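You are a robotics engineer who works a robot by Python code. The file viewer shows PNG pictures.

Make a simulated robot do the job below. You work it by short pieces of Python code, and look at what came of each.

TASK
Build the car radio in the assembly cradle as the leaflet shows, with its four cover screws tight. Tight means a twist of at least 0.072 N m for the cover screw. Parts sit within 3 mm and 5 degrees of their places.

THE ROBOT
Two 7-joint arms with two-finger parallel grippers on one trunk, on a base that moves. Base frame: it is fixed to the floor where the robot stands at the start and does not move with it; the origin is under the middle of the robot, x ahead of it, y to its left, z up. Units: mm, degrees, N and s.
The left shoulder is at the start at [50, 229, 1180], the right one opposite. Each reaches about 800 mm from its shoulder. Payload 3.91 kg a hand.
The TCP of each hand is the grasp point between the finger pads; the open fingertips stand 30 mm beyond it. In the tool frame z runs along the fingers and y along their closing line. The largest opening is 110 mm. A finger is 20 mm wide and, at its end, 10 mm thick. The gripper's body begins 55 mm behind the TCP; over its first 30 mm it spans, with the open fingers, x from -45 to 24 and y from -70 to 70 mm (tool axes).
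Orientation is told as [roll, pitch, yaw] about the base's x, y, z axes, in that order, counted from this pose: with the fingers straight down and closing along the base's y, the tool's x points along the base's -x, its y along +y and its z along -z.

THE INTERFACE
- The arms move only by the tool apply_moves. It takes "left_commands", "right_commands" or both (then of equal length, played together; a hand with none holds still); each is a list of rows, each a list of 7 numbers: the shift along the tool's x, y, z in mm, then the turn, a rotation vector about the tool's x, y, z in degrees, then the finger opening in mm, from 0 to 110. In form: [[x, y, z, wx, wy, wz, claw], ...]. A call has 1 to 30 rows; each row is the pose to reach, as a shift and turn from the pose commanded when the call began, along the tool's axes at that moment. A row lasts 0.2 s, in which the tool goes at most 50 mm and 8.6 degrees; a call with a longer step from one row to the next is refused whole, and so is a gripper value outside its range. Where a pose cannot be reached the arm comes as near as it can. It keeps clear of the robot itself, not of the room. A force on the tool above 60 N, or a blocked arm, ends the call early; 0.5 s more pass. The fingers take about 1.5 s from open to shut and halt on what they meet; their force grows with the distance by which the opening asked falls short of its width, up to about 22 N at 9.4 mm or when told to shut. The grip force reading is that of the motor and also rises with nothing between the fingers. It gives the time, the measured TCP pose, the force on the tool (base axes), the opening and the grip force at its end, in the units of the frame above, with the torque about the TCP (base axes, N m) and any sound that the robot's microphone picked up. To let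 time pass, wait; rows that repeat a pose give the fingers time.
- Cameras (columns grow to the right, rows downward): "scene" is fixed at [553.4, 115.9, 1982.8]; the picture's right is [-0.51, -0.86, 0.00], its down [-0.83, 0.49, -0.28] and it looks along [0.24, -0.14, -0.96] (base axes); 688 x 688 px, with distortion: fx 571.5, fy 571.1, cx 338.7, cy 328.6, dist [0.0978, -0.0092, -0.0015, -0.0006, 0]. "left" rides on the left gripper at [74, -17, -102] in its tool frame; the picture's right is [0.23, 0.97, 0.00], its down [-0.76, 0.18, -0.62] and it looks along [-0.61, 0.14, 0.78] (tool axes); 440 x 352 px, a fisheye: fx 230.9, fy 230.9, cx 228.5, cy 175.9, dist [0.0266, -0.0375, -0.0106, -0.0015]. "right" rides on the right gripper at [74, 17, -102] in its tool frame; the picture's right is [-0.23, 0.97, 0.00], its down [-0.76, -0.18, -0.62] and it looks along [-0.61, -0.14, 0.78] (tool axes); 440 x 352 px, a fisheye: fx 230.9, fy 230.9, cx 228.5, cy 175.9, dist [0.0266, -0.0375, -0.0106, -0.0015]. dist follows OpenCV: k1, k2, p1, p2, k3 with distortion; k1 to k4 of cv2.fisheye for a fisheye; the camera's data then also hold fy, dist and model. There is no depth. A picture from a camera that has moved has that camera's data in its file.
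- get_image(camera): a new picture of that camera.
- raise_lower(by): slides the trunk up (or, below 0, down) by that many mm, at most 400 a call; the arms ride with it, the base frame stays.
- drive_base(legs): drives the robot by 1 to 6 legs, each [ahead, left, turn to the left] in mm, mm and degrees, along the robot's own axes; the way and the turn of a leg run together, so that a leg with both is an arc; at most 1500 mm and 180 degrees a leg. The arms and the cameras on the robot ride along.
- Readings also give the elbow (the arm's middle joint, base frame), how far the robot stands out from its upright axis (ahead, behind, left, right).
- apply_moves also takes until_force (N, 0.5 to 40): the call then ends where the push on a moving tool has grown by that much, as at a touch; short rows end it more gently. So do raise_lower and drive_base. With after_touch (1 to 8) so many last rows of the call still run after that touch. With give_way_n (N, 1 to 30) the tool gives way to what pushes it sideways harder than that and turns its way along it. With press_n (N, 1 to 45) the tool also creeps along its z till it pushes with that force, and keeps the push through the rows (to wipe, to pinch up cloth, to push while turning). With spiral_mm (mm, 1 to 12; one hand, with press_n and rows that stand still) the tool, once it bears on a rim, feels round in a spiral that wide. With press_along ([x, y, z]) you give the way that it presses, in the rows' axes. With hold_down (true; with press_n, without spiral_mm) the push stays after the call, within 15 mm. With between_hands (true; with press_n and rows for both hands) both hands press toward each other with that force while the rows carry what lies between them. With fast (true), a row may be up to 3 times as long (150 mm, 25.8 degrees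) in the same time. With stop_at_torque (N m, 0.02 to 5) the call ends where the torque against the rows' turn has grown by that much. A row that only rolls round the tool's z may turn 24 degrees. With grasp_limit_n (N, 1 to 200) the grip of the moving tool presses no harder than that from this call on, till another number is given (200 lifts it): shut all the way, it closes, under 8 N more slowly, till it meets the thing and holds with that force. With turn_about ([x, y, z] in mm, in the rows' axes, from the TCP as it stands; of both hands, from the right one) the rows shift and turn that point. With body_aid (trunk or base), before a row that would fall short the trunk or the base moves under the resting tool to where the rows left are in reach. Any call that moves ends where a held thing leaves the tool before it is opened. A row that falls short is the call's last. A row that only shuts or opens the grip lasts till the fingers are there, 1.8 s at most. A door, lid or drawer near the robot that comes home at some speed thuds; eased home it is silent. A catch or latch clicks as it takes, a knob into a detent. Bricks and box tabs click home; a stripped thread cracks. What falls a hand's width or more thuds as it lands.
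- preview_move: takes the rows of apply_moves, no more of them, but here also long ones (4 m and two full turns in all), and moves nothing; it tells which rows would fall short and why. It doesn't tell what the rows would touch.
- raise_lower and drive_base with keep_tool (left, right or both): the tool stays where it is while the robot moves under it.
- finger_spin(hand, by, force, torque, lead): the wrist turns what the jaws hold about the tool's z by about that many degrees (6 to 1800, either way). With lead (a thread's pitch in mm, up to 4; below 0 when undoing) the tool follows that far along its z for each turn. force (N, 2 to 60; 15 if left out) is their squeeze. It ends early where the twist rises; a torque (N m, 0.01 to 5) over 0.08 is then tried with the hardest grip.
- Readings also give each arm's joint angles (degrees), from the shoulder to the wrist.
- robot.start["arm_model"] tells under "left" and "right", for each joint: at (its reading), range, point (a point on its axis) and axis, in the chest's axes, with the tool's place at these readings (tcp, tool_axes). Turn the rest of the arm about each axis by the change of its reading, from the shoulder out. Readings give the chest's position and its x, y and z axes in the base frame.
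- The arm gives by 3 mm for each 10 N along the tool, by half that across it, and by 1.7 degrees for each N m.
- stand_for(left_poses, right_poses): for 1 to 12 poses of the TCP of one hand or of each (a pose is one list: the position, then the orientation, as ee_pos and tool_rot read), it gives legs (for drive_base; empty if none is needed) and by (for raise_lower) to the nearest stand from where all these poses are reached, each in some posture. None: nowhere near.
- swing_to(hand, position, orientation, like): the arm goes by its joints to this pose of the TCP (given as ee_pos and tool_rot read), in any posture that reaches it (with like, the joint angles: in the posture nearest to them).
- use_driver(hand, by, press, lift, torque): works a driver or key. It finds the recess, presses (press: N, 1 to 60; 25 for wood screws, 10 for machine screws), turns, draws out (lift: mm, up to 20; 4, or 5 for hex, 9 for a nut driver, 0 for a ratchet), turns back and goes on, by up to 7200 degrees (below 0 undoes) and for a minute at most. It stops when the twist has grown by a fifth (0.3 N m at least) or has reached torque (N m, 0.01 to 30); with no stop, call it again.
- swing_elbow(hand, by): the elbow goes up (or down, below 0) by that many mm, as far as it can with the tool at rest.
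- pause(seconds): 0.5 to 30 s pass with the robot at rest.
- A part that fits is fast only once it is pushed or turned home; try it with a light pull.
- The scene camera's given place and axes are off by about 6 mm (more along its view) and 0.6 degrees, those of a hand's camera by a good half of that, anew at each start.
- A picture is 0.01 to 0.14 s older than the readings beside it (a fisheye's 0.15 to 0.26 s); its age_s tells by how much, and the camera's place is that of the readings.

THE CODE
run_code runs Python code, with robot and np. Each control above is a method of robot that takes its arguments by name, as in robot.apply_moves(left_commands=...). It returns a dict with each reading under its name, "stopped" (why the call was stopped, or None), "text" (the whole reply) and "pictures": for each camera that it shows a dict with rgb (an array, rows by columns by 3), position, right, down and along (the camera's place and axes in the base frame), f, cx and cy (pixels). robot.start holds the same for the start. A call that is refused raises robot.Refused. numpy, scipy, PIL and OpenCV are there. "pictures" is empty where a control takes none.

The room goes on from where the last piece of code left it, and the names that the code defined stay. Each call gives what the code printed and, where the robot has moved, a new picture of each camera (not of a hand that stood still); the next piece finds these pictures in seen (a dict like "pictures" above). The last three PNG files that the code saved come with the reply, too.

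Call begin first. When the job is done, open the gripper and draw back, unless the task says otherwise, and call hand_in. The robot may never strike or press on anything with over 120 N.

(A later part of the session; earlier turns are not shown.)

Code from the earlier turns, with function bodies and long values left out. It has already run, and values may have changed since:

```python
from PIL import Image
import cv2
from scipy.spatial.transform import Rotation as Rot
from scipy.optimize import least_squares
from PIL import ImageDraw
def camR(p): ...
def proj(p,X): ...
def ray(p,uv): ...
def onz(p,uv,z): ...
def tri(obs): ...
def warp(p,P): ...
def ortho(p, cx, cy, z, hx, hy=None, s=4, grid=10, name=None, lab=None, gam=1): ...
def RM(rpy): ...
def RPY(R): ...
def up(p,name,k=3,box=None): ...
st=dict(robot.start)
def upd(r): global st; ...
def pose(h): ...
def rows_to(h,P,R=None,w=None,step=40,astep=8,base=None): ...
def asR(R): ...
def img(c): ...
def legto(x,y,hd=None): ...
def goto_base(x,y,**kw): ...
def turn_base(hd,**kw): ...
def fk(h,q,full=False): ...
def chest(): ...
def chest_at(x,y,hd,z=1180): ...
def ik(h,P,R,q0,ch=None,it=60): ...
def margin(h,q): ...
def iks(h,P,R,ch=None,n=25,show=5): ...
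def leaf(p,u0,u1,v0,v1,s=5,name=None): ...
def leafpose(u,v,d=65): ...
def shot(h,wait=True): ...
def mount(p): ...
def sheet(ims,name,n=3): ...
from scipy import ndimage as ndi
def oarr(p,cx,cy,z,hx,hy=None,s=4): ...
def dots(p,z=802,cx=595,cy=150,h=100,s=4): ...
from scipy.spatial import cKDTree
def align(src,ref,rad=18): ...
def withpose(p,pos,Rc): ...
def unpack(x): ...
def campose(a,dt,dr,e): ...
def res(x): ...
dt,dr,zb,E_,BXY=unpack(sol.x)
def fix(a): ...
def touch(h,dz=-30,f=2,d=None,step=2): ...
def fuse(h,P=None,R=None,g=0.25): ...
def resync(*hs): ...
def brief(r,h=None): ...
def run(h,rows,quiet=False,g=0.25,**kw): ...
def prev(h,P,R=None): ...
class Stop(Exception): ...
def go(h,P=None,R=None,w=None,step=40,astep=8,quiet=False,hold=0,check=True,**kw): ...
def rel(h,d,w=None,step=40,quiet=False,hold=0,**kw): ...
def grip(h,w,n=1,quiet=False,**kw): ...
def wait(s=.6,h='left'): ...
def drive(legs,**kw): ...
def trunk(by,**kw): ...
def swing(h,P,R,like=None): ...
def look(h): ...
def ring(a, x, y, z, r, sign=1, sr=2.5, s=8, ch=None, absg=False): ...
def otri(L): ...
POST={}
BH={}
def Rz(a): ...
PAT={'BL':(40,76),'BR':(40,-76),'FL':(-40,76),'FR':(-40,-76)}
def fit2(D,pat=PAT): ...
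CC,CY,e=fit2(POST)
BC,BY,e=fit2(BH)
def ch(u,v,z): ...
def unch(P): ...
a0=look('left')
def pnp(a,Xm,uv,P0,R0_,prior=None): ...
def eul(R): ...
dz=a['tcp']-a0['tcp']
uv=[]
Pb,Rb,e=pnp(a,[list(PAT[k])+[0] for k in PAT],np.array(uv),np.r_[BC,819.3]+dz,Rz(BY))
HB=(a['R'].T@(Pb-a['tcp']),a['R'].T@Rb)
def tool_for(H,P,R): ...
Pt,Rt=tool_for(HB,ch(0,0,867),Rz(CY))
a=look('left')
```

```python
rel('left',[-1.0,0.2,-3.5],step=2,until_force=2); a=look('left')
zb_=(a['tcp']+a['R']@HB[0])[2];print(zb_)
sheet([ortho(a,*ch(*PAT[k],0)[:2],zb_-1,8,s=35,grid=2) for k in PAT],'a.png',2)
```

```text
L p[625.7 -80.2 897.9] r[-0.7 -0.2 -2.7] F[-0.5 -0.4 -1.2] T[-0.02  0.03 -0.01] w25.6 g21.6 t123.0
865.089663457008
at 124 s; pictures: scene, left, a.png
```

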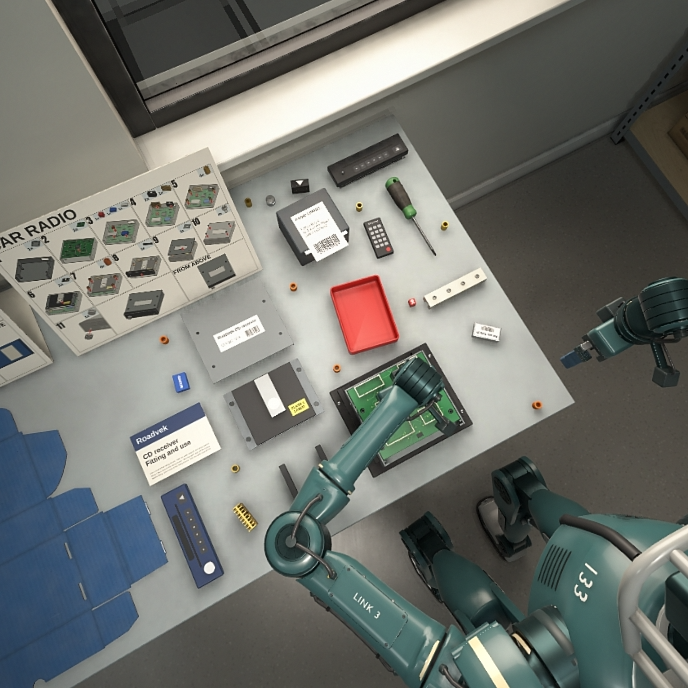

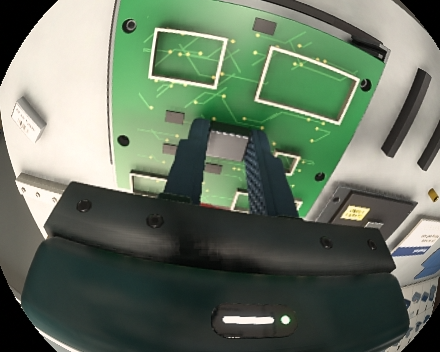

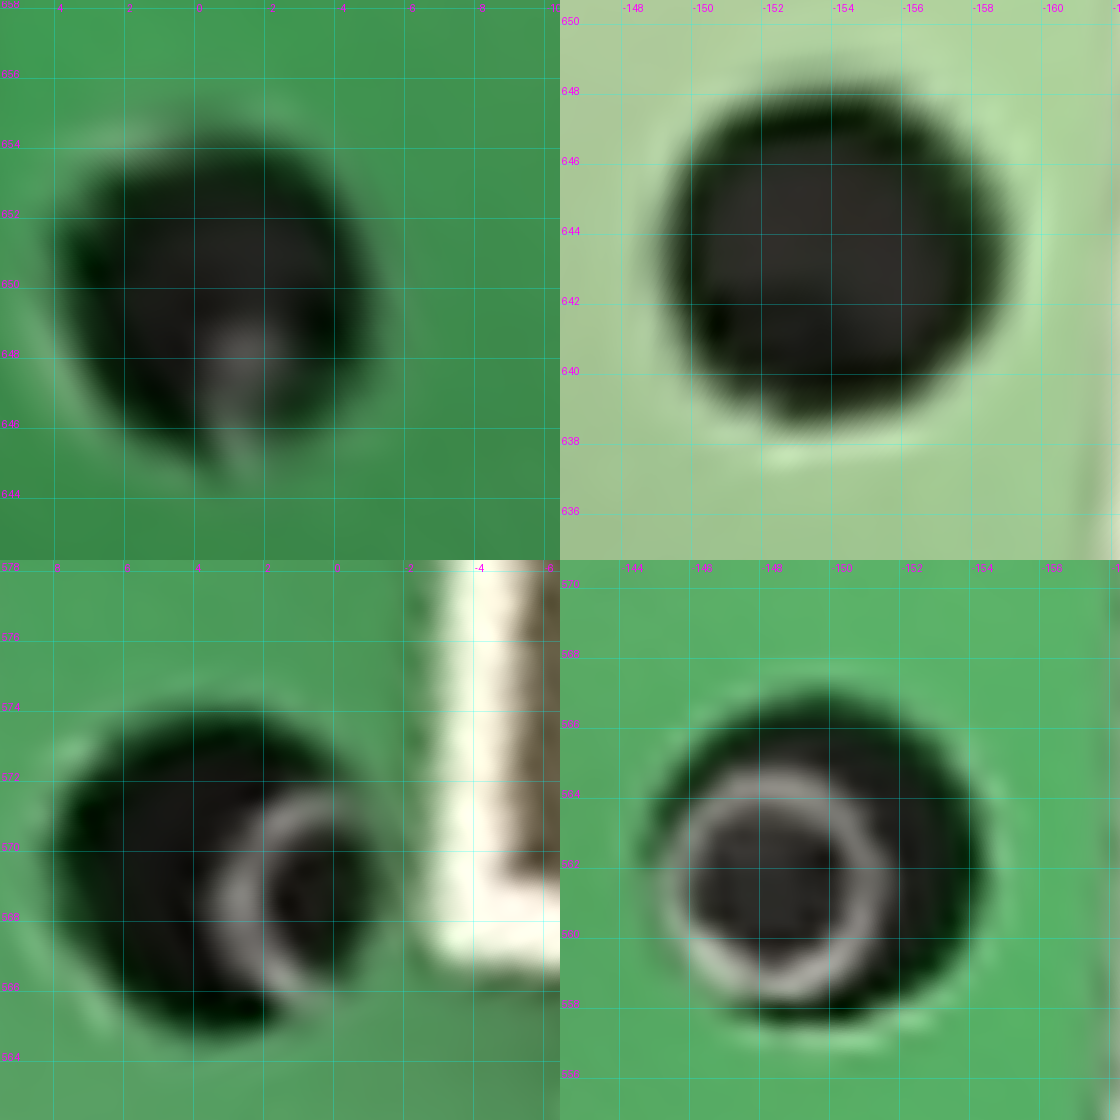

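```python
rel('left',[-0.3,0,-12],step=2,until_force=3); wait()
r=rel('left',[0,0,-45],step=3,until_force=4); wait(); a=look('left'); print((a['tcp']+a['R']@HB[0]))
up(a,'a.png',3,(0,0,440,220))
```

```text
L p[626.4 -80.  885.5] r[-0.7 -0.2 -2.7] F[ 0.6 -0.5 -1.3] T[0.   0.02 0.02] w25.6 g22.0 t125.3
L p[626.5 -80.  885.5] r[-0.7 -0.2 -2.7] F[-0.1 -0.1 -1.1] T[0.03 0.02 0.01] w25.6 g22.0 t125.9
L p[626.8 -81.2 852.9] r[-0.2 -0.1 -2.8] F[-1.4 -0.9  0.7] T[ 0.13 -0.04 -0.01] w25.6 g22.1 t128.9 | heard: snap / stopped in row 12 (left hand): the force on the tool changed by as much as was asked
L p[626.8 -81.1 852.9] r[-0.2 -0.1 -2.8] F[-0.4 -1.9 -0.5] T[-0.01  0.03 -0.01] w25.6 g21.9 t129.5
[605.72 -76.14 820.77]
at 130 s; pictures: scene, left, a.png
```

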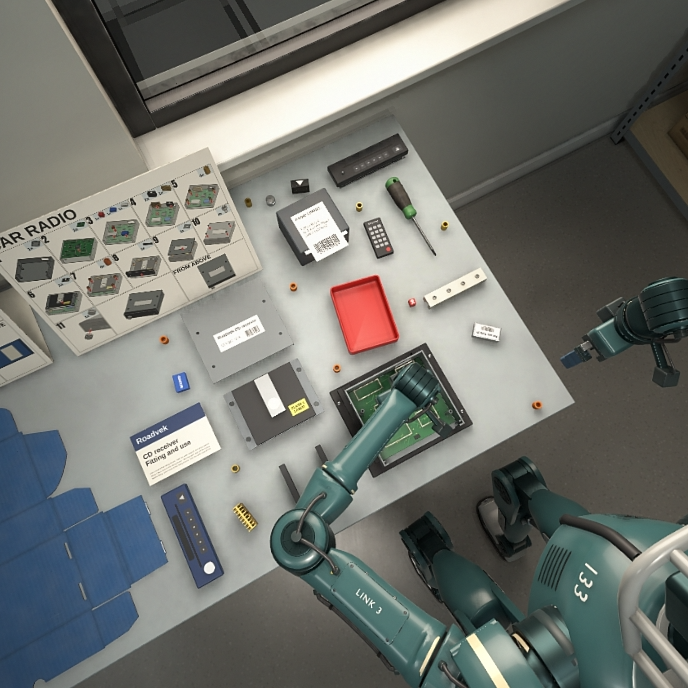

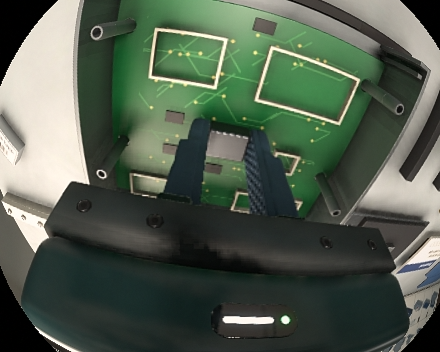

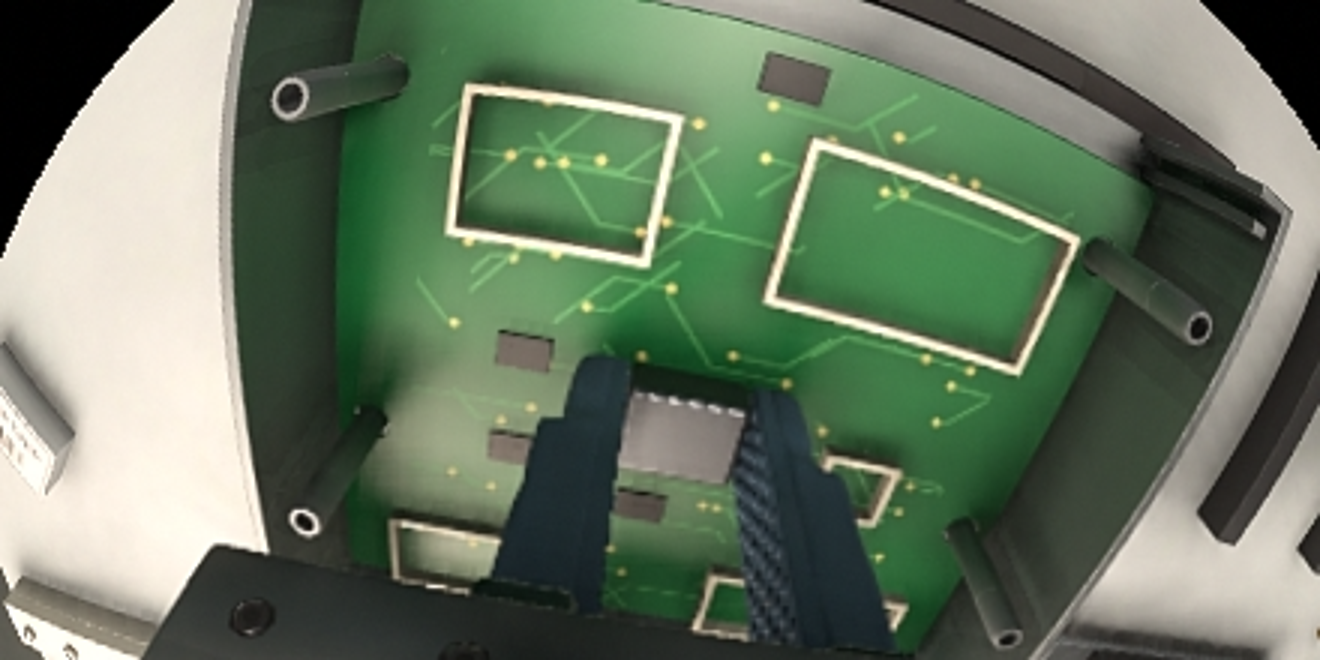

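```python
rel('left',[0,0,-4],step=1,until_force=8); wait()
grip('left',38); rel('left',[0,0,65],step=25); grip('left',110,quiet=True)
go('left',ch(10,0,915),[0,0,CY]); B1=look('left')
go('left',ch(10,0,915),[0,0,CY+90]); go('left',ch(20,0,915),[0,0,CY+180]); B2=look('left')
def cho(p,u,v,z,hu,hv=None,s=4,grid=10,name=None,gam=1):
    # top view in the chassis frame (up = toward the rear, left = +v)
    q=withpose(p,unch(p['position']),camR(p)@Rz(CY)); return ortho(q,u,v,z,hu,hv,s,grid,name,gam=gam)
cho(B1,15,0,825.5,85,95,s=7,name='a.png',gam=.7);cho(B2,15,0,825.5,85,95,s=7,name='b.png',gam=.7)
```

```text
L p[626.9 -81.  852.9] r[-0.2 -0.1 -2.7] F[-1.7 -0.3  7.2] T[0.09 0.08 0.02] w25.6 g21.9 t131.1
L p[626.9 -81.1 852.9] r[-0.2 -0.1 -2.7] F[0.1 0.1 7.1] T[0.   0.19 0.02] w25.6 g21.9 t131.7
L p[626.8 -80.9 852.9] r[-0.2 -0.1 -2.7] F[ 0.8  0.2 -0.5] T[-0.02 -0.01 -0.03] w38.4 g0.1 t132.6
L p[625.9 -79.4 915.4] r[-0.2 -0.2 -2.7] F[ 0.2 -0.3 -0.5] T[ 0.01 -0.01 -0.01] w38.4 g0.0 t133.7
L p[616.2 -76.5 912.4] r[ 0.1  0.1 -2.7] F[ 0.4 -0.7  0.2] T[0.03 0.01 0.  ] w109.8 g0.1 t135.6
L p[616.2 -77.1 914. ] r[ 0.1  0.2 87.2] F[ 0.1  0.1 -0.2] T[-0.02  0.02  0.01] w109.8 g0.0 t138.8
L p[626.2 -76.3 913.4] r[  0.2  -0.2 177.5] F[0.4 0.5 1.1] T[ 0.02 -0.01 -0.01] w109.8 g0.0 t141.5
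at 142 s; pictures: scene, left, a.png, b.png
```

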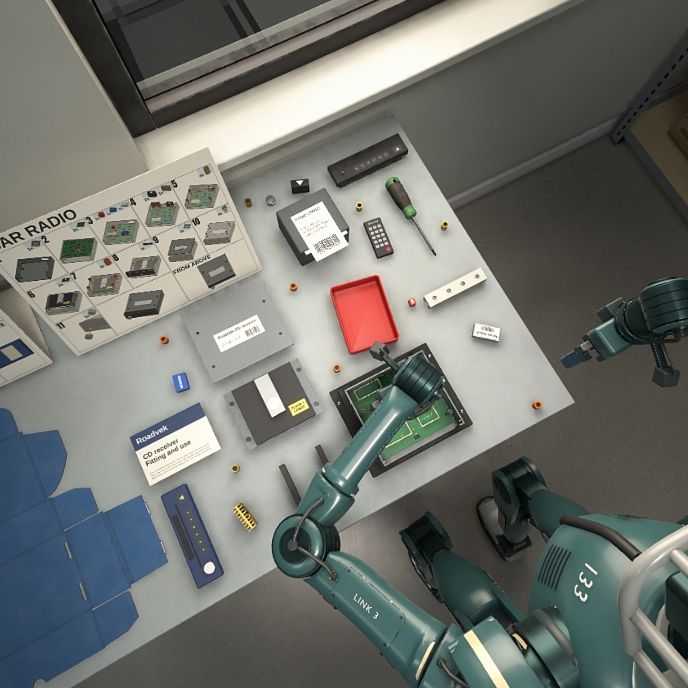

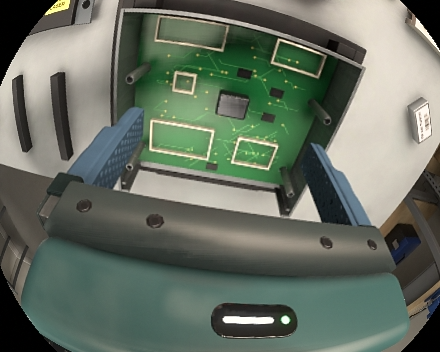

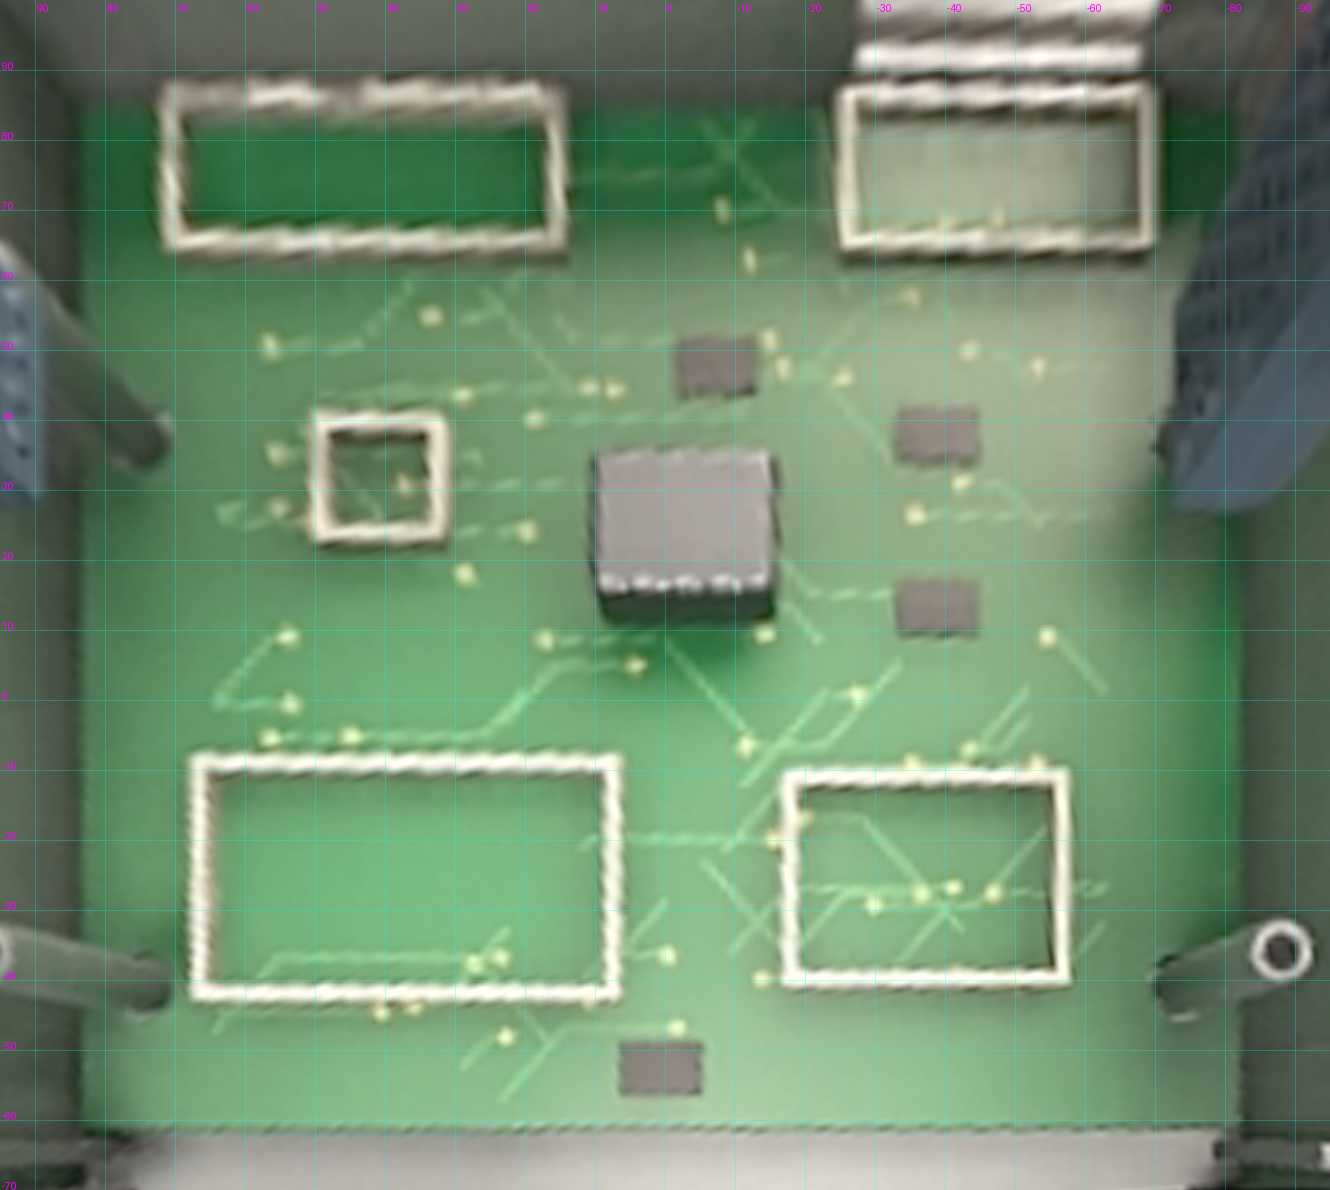

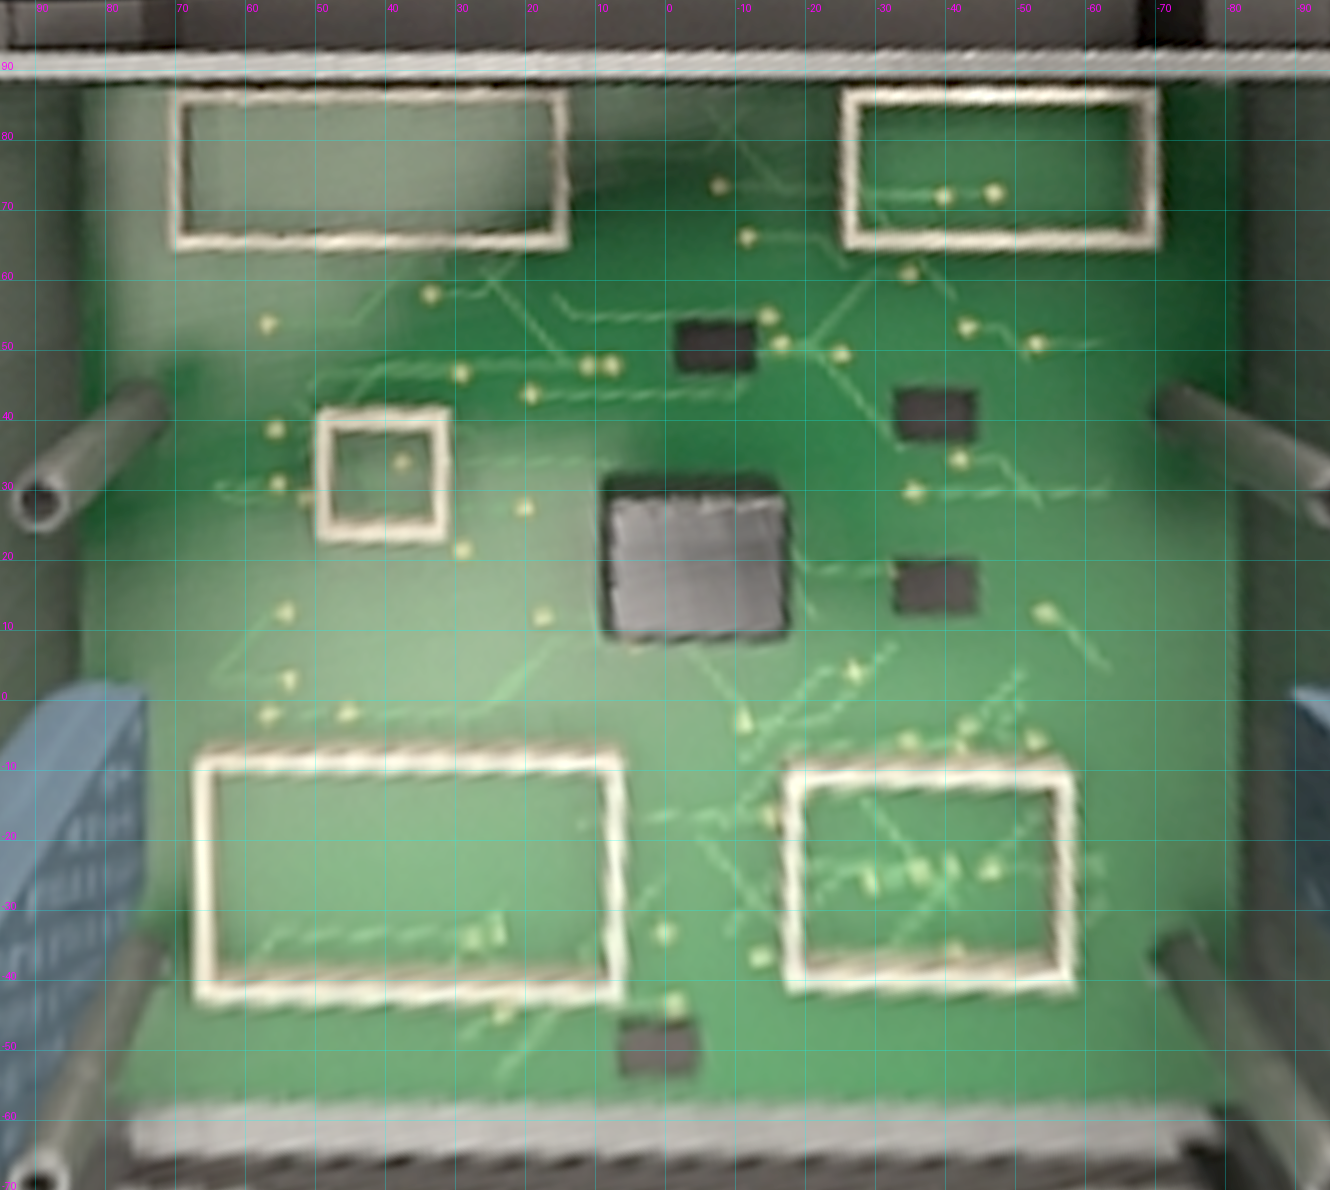

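```python
SOCK={'silver':(-25.3,37.0),'blue':(-25.4,-37.4),'red':(32,40.8),'sink':(76.1,42.8),'conn':(76.1,-47.7)}
DOT=np.array([np.r_[Rz(-BY)[:2,:2]@(d-BC),0] for d in BXY])
go('left',ch(0,0,960),[0,0,90],quiet=True); go('left',[600,-60,1000],[0,0,0],quiet=True)
goto_base(200,-430)
print(st['left_joint angles'])
go('left',[600,-270,900],[0,0,0],w=0); 
go('left',[600,-270,852]); touch('left',-30); ZT=st['left_ee_pos'][2]-30; print(ZT)
rel('left',[0,0,45],w=110,hold=5)
go('left',[660,-315,880],[0,0,0]); a=look('left'); up(a,'a.png',3,(0,0,440,220)); T1=a
```

```text
base [199.4, -425.7, -0.2] L [614.3, -330.6, 998.7] R [547.2, -653.0, 1057.7] 
[82.9, 32.3, -76.9, 108.6, -92.7, 100.7, -104.2]
L p[ 598.2 -270.4  901.5] r[-0.2  0.1  0. ] F[-0.1 -2.  -0.1] T[ 0.01 -0.03  0.01] w40.5 g0.1 t151.5
L p[ 599.6 -270.6  851.9] r[-0.1  0.2 -0.1] F[-0.3 -0.2  0.9] T[0.01 0.   0.02] w0.0 g16.9 t152.7
L p[ 600.5 -271.   829.8] r[-0.2  0.2 -0.1] F[-0.7 -0.3  0.7] T[0.01 0.01 0.  ] w0.0 g17.4 t155.9 | stopped in row 14 (left hand): the force on the tool changed by as much as was asked
799.8
L p[ 598.4 -270.9  875.5] r[-0.1 -0.2  0. ] F[ 0.6 -0.3  1.1] T[0.01 0.   0.01] w109.8 g0.1 t157.5
L p[ 659.3 -315.8  880.1] r[-0.1 -0.2 -0.1] F[0.2 0.4 0.3] T[0.   0.03 0.03] w109.9 g0.1 t158.4
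at 159 s; pictures: scene, right, left, a.png
```

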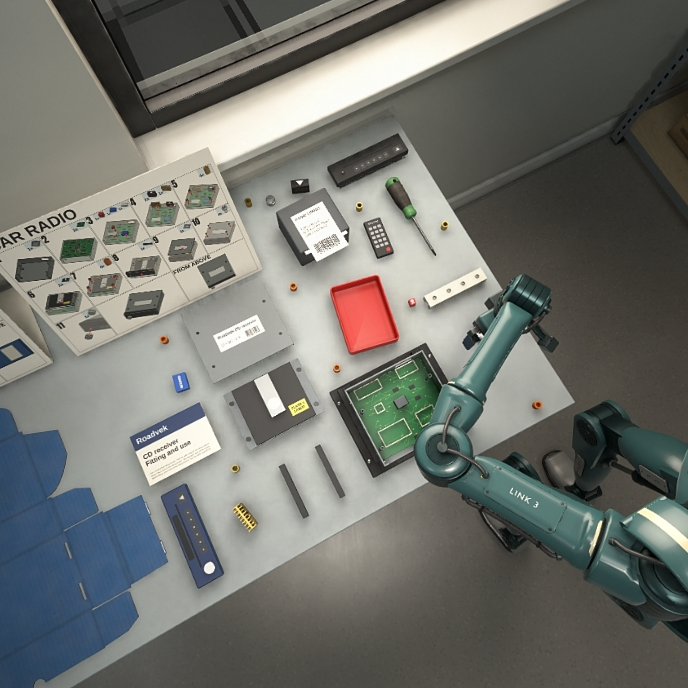

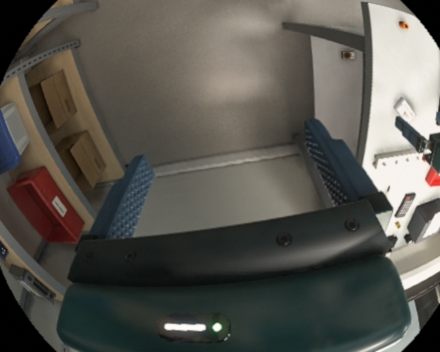

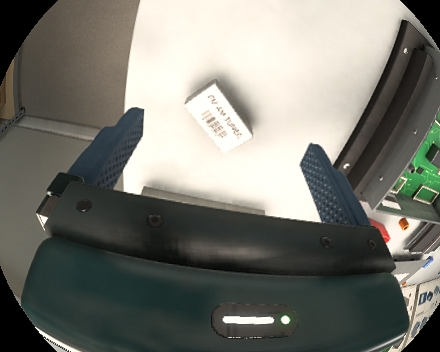

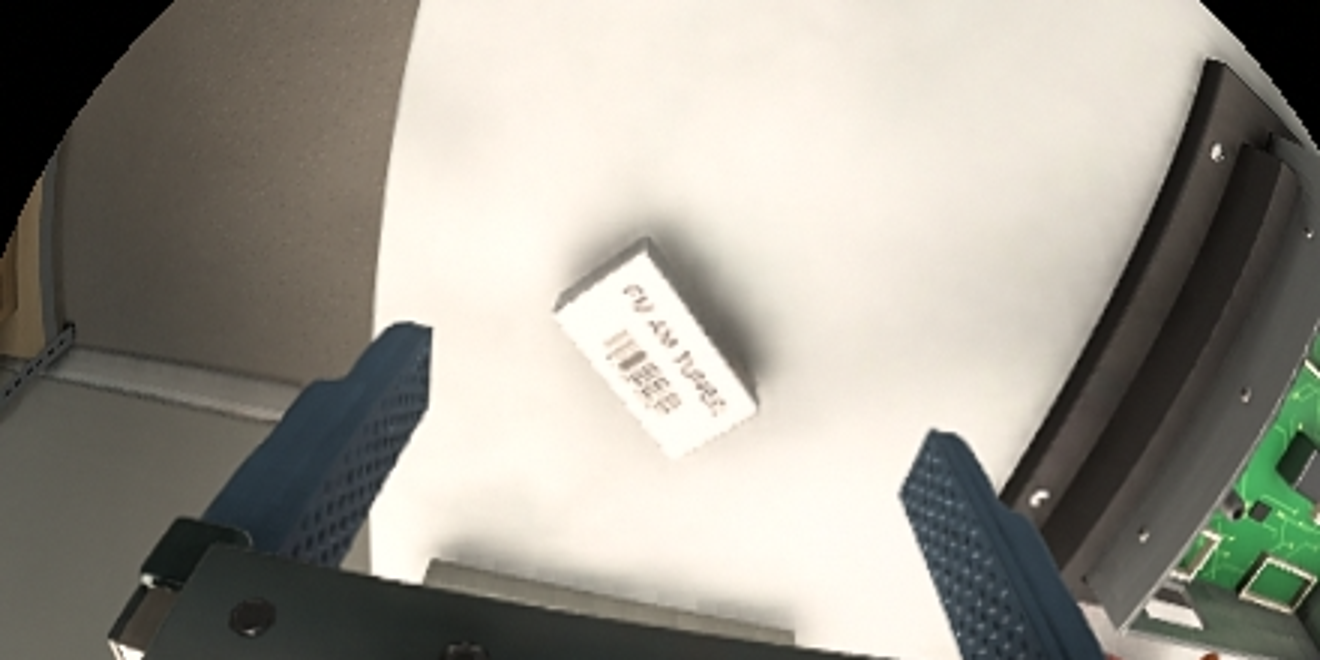

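```python
ZT=800.
go('left',[660,-315,880],[0,0,50]); T2=look('left'); go('left',[660,-315,880],[0,0,140]); T3=look('left')
sheet([ortho(a,660,-315,812,40,s=7,grid=10,gam=2.5) for a in (T1,T2,T3)],'a.png',3)
```

```text
L p[ 660.1 -315.1  880.3] r[-0.1 -0.1 50.2] F[0.3 0.3 0.2] T[0.02 0.04 0.  ] w109.9 g0.0 t160.6
L p[ 660.5 -315.3  880.5] r[ -0.1  -0.2 140.4] F[ 0.4 -0.1  0.3] T[0.02 0.01 0.01] w109.9 g0.1 t163.9
at 164 s; pictures: scene, left, a.png
```

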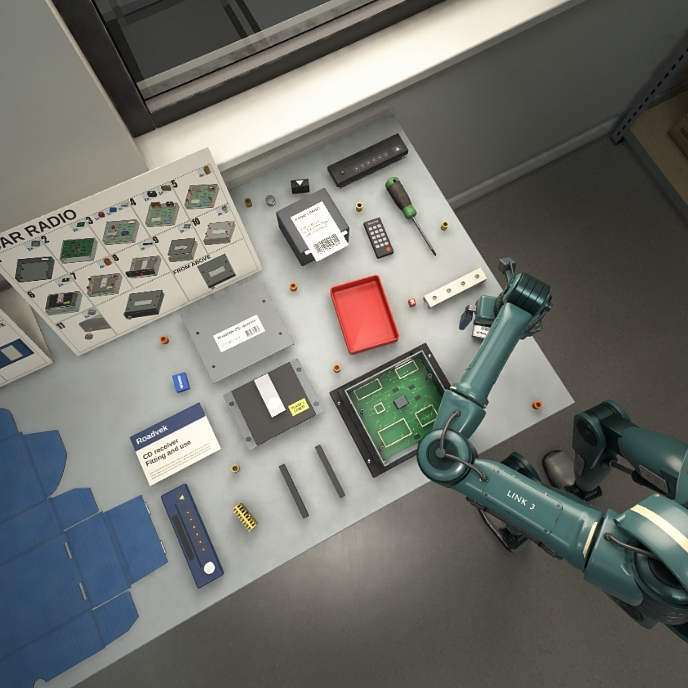

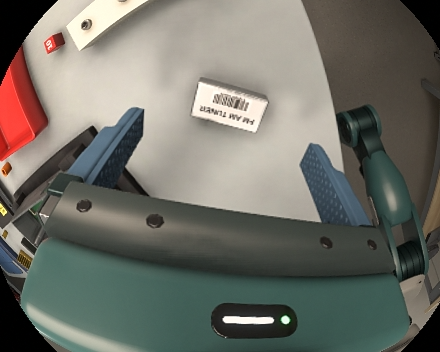

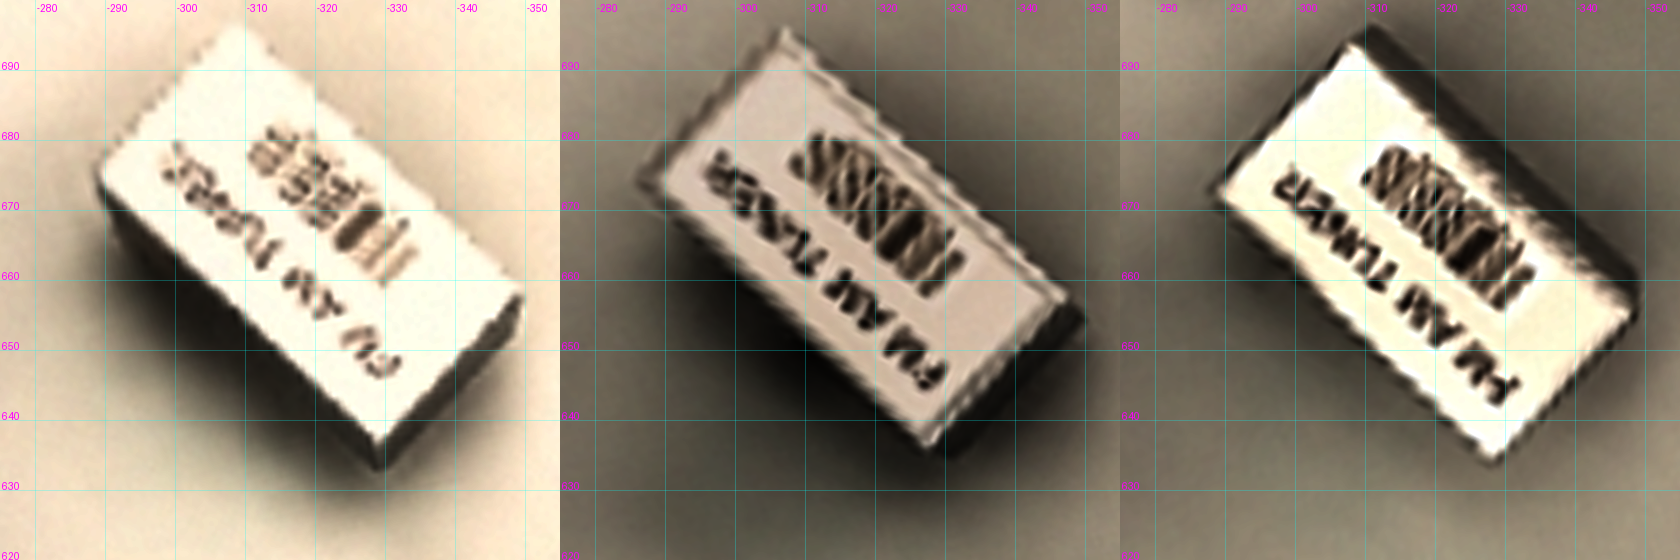

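```python
from scipy.optimize import minimize
def grads(a,sig):
    key='g%.2f'%sig
    if key not in a:
        im=np.sqrt(a['rgb'].astype(float)+8)*10
        a[key]=[np.stack([ndi.gaussian_filter(im[...,c],sig,order=o) for c in range(3)],-1) for o in((0,1),(1,0))]
    return a[key]
def escore(a,Pa,Pb_,sig,mask=None):
    # Pa, Pb_: points and close neighbours along the edge
    u=proj(a,Pa); t=proj(a,Pb_)-u; t/=np.linalg.norm(t,axis=1)[:,None]+1e-9
    gx,gy=grads(a,sig); co=[u[:,1],u[:,0]]
    v=np.stack([ndi.map_coordinates(gx[...,c],co,order=1)*t[:,1]-ndi.map_coordinates(gy[...,c],co,order=1)*t[:,0] for c in range(3)],-1)
    v=np.linalg.norm(v,axis=1)**.7
    return v.sum() if mask is None else (v*mask).sum()
def boxedges(a,c,R,d,n=14,top_only=False):
    # c: centre of the bottom face; d: sizes
    cam=R.T@(a['position']-c); hx,hy,hz=d[0]/2,d[1]/2,d[2]; V=np.array([[hx,hy],[-hx,hy],[-hx,-hy],[hx,-hy]]); E=[]
    vis=[cam[1]>hy,cam[0]<-hx,cam[1]<-hy,cam[0]>hx]
    for i in range(4):
        p,q=V[i],V[(i+1)%4]; E.append((np.r_[p,hz],np.r_[q,hz]))
        if not top_only:
            if vis[i]: E.append((np.r_[p,0],np.r_[q,0]))
            if vis[i]!=vis[i-1]: E.append((np.r_[p,0],np.r_[p,hz]))
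    return E
def sample(E,sp=1.5,ns=None):
    A_=[];B_=[]
    for k,(p,q) in enumerate(E):
        L=np.linalg.norm(q-p); t=np.linspace(.08,.92,12)[:,None]; A_.append(p+t*(q-p)); B_.append(p+t*(q-p)+.1*(q-p)/L)
    return np.vstack(A_),np.vstack(B_)
def fitbox(pics,c,yaw,d,free='xyt',top_only=False,name=None,sigs=(1.6,.7)):
    x=np.array([*c,yaw,*d],float); idx=['xyztlwh'.index(k) for k in free]
    def mk(v): y=x.copy(); y[idx]+=v; return y
    v=np.zeros(len(idx))
    for sig in sigs:
        def f(v):
            y=mk(v); R=Rz(y[3]); s=0
            for a in pics:
                A_,B_=sample(boxedges(a,y[:3],R,y[4:],top_only=top_only)); s+=escore(a,A_@R.T+y[:3],B_@R.T+y[:3],sig)/len(A_)
            return -s
        v=minimize(f,v,method='Nelder-Mead',options=dict(initial_simplex=np.vstack([v,v+np.eye(len(v))*sig*.7]),xatol=.02,fatol=1e-4)).x
    y=mk(v); print('box',y)
    if name:
        ims=[]
        for a in pics:
            R=Rz(y[3]); ims.append(overlay(a,[(p@R.T+y[:3],q@R.T+y[:3]) for p,q in boxedges(a,y[:3],R,y[4:],top_only=top_only)]))
        sheet(ims,name,min(3,len(ims)))
    return y
def overlay(a,E,size=520,mar=12,col=(0,255,255),gam=1):
    ls=[proj(a,p+np.linspace(0,1,8)[:,None]*(q-p)) for p,q in E]; U=np.vstack(ls); c=(U.min(0)+U.max(0))/2; h=(U.max(0)-U.min(0)).max()/2+mar; k=size/(2*h)
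    im=cv2.warpAffine(a['rgb'],np.array([[k,0,(h-c[0])*k],[0,k,(h-c[1])*k]]),(size,size),flags=cv2.INTER_CUBIC)
    if gam!=1: im=(255*(im/255.)**gam).astype(np.uint8)
    im=Image.fromarray(im); d=ImageDraw.Draw(im)
    for l in ls: d.line([tuple(p) for p in (l-c+h)*k],fill=col,width=1)
    return im
y=fitbox([T1,T2,T3],[665,-318,800],137,[30,56,14],'xytlwh',name='a.png')
```

```text
box [ 664.88 -318.9   800.    136.65   29.37   54.71   14.37]
at 164 s; pictures: a.png
```

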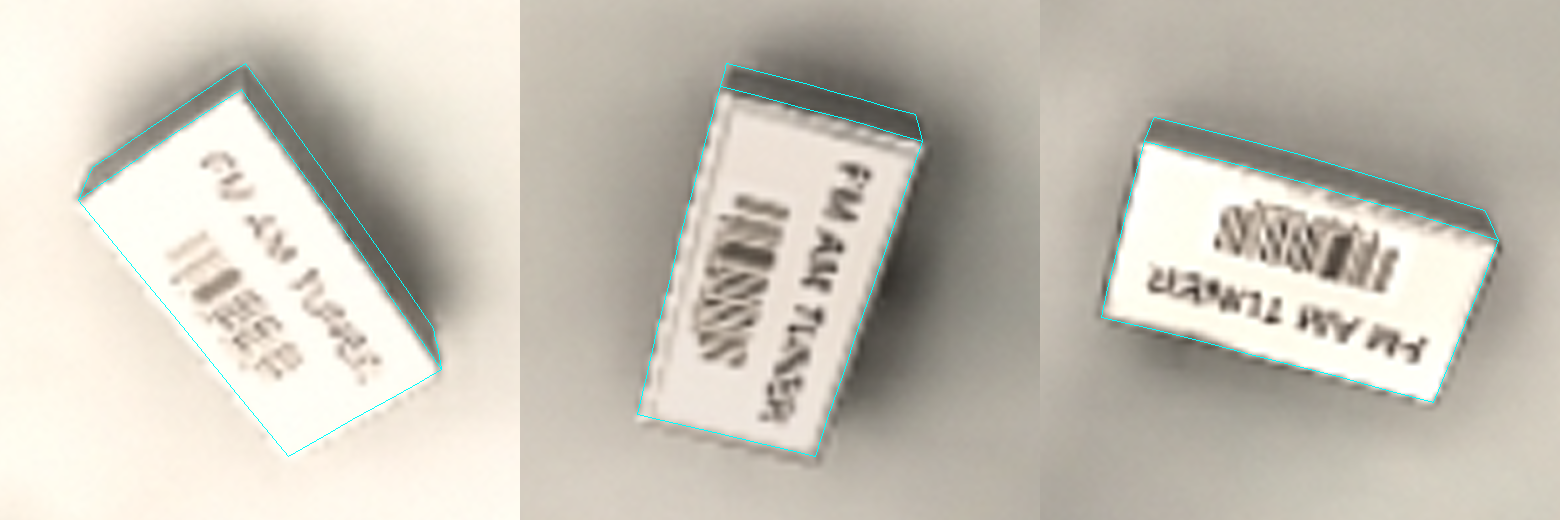

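```python
def pick(h,x,y,ztip,yaw,wopen,zsafe=None,wclose=0,lift=40,**kw):
    R=RM([0,0,yaw]) if np.isscalar(yaw) else asR(yaw); zt=R[:,2]; T=np.array([x,y,ztip])-30*zt
    go(h,T+[0,0,zsafe or 35],R,w=wopen,quiet=True); grip(h,wopen,quiet=True)
    go(h,T+[0,0,18],R,quiet=True,step=20)
    r=go(h,T,R,step=4,until_force=4)
    if r['stopped']: raise Stop('touched on the way down')
    grip(h,wclose,**kw); a0=look(h)
    if lift: rel(h,[0,0,8],step=4,quiet=True); rel(h,[0,0,lift-8],step=20)
    return a0,look(h)
a0,a=pick('left',664.9,-318.9,806.5,226.65,46)
yy=fitbox([a0],[664.9,-318.9,800],136.65,[30,55,14],'xyt',top_only=True)
d=a['tcp']-a0['tcp']; y2=fitbox([a],yy[:3]+d,136.65,[30,55,14],'xyt',name='a.png')
print(a0['R'].T@(yy[:3]-a0['tcp']),a['R'].T@(y2[:3]-a['tcp']),RPY(a['R']))
```

```text
L p[ 664.4 -319.1  837.3] r[   0.     0.1 -133.3] F[ 0.1 -0.2 -0.2] T[0. 0. 0.] w46.8 g0.0 t169.3
L p[ 664.3 -319.2  837.2] r[   0.1    0.1 -133.3] F[ 0.1  0.8 -0.4] T[-0.01 -0.02  0.01] w29.1 g22.3 t170.1
L p[ 666.2 -319.4  876.2] r[   0.1    0.1 -133.3] F[ 0.2  0.9 -1. ] T[-0.01 -0.03 -0.03] w29.1 g22.1 t172.4
box [ 664.26 -319.03  800.    137.11   30.     55.     14.  ]
box [ 667.94 -320.29  839.55  136.59   30.     55.     14.  ]
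[-0.12  0.14 37.16] [-0.16  2.78 37.17] [   0.05    0.05 -133.32]
at 173 s; pictures: scene, left, a.png
```

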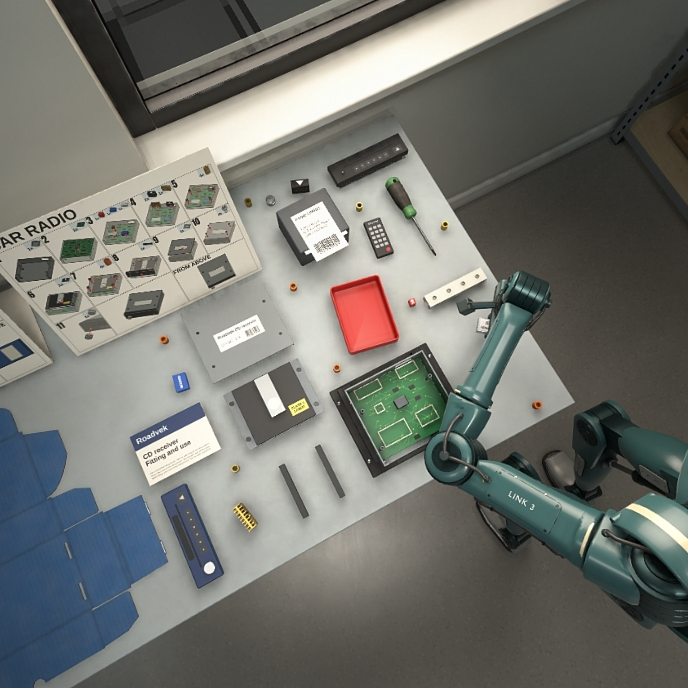

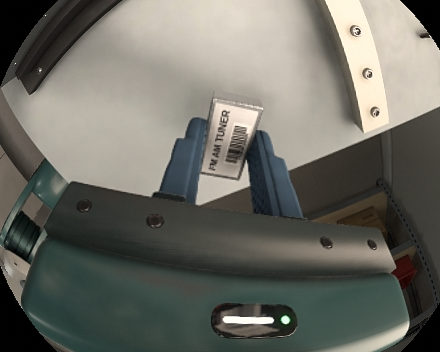

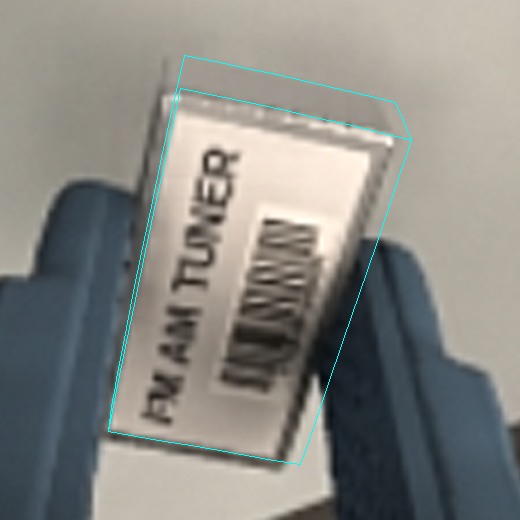

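```python
ZB=820.6
def boardloc(a,verbose=True):
    c=ch(10,0,0); d=dots(a,ZB,c[0],c[1],90)
    M=np.array([ch(u,v,ZB) for u,v,_ in DOT]); T=cKDTree(d[:,:2]); 
    df=(d[None,:,:2]-M[:,None,:2]).reshape(-1,2); df=df[np.abs(df).max(1)<4]; t=cKDTree(df); sh=df[np.argmax([len(x) for x in t.query_ball_point(df,.8)])]
    dd,ii=T.query(M[:,:2]+sh); m=dd<1.2
    P,R,e=pnp(a,DOT[m],proj(a,d[ii[m]]),ch(0,0,ZB),Rz(CY),prior=np.array([1.5,1.5,.7,.15,.15,.3]))
    if verbose: print('board n',m.sum(),'off',P-ch(0,0,ZB),'rot',eul(R)-[0,0,CY],'rms',e.std().round(2))
    return P,R
for q in (B1,B2): boardloc(q)
def over(h,uv,H,zbot,yaw,step=40):
    R=RM([0,0,yaw]); go(h,ch(*uv,zbot)-R@np.array(H,float),R,step=step,quiet=True)
def servo(h,uv,H,tol=.3,n=3):
    for i in range(n):
        a=look(h); P,R=boardloc(a); e=(P+R@[*uv,0])-(a['tcp']+a['R']@np.array(H,float)); print('err',e)
        if np.hypot(*e[:2])<tol or i==n-1: break
        rel(h,[e[0],e[1],0],quiet=True,hold=1)
    return a,e
H=[0,0,37.1]
rel('left',[0,0,55],quiet=True); go('left',[600,-200,931],[0,0,150],quiet=True)
over('left',SOCK['silver'],H,890,CY+90); over('left',SOCK['silver'],H,831,CY+90,step=10)
a,e=servo('left',SOCK['silver'],H); up(a,'a.png',5,(100,20,360,210))
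```

```text
board n 51 off [-0.44  0.59  0.82] rot [-0.   -0.01  0.06] rms 0.17
board n 50 off [-0.36  0.16  0.78] rot [-0.03  0.03  0.01] rms 0.19
board n 40 off [-0.3   0.68  1.03] rot [0.04 0.   0.13] rms 0.1
err [ -0.97  -0.45 -10.04]
board n 40 off [-0.31  0.61  1.04] rot [0.08 0.06 0.1 ] rms 0.1
err [-0.47 -0.11 -9.99]
board n 40 off [-0.34  0.68  1.03] rot [0.06 0.04 0.11] rms 0.09
err [ -0.52  -0.04 -10.01]
at 183 s; pictures: scene, left, a.png
```

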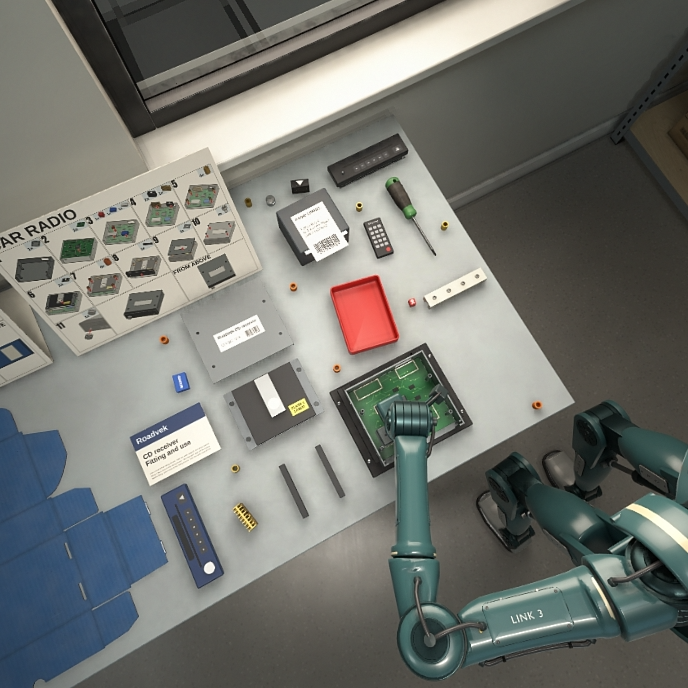

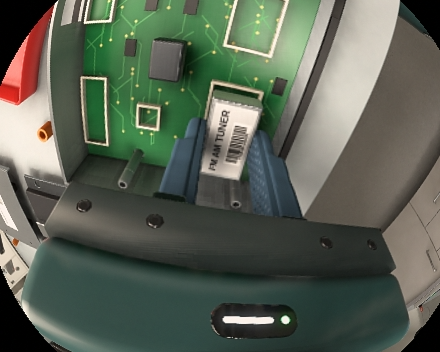

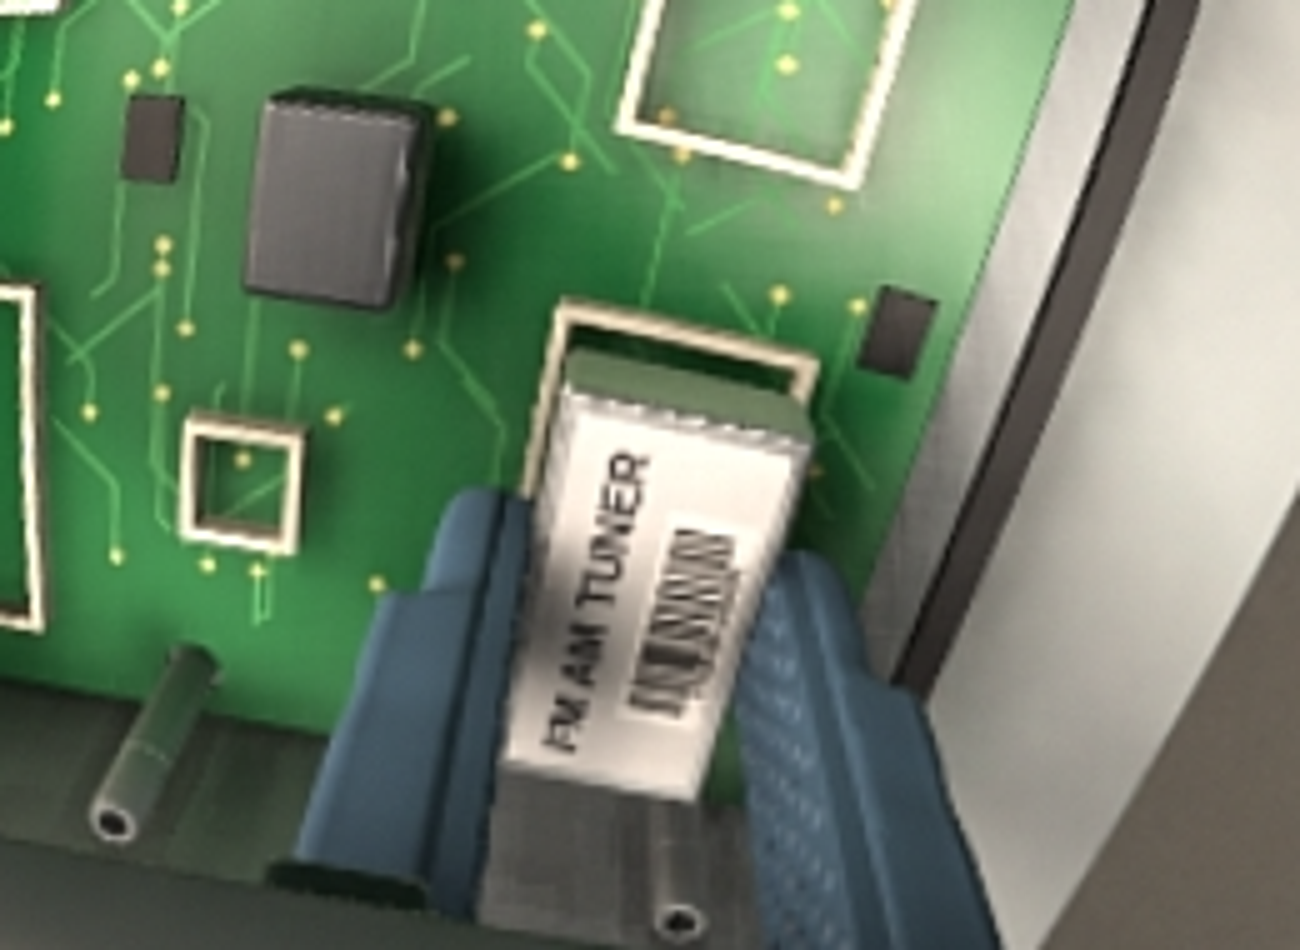

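```python
SOCK={k:(u+.4,v-.35) for k,(u,v) in SOCK.items()}; ZB=821.4
r=rel('left',[0,-.4,-13],step=1,until_force=4); wait()
a=look('left'); P,R=boardloc(a); print((P+R@[*SOCK['silver'],0])-(a['tcp']+a['R']@np.array(H)))
up(a,'a.png',5,(100,20,360,210))
```

```text
L p[582.1 -38.6 856.8] r[-0.1  0.  87.4] F[ 1.6 -0.8  1. ] T[-0.04  0.08  0.  ] w29.1 g21.8 t185.6 | heard: snap
L p[582.4 -38.5 856.9] r[-0.1  0.  87.4] F[1.2 1.2 0.5] T[ 0.04  0.01 -0.04] w29.1 g21.9 t186.2
board n 40 off [-0.57  0.43  0.01] rot [0.05 0.04 0.09] rms 0.1
[-0.04  0.08  1.84]
at 187 s; pictures: scene, left, a.png
```

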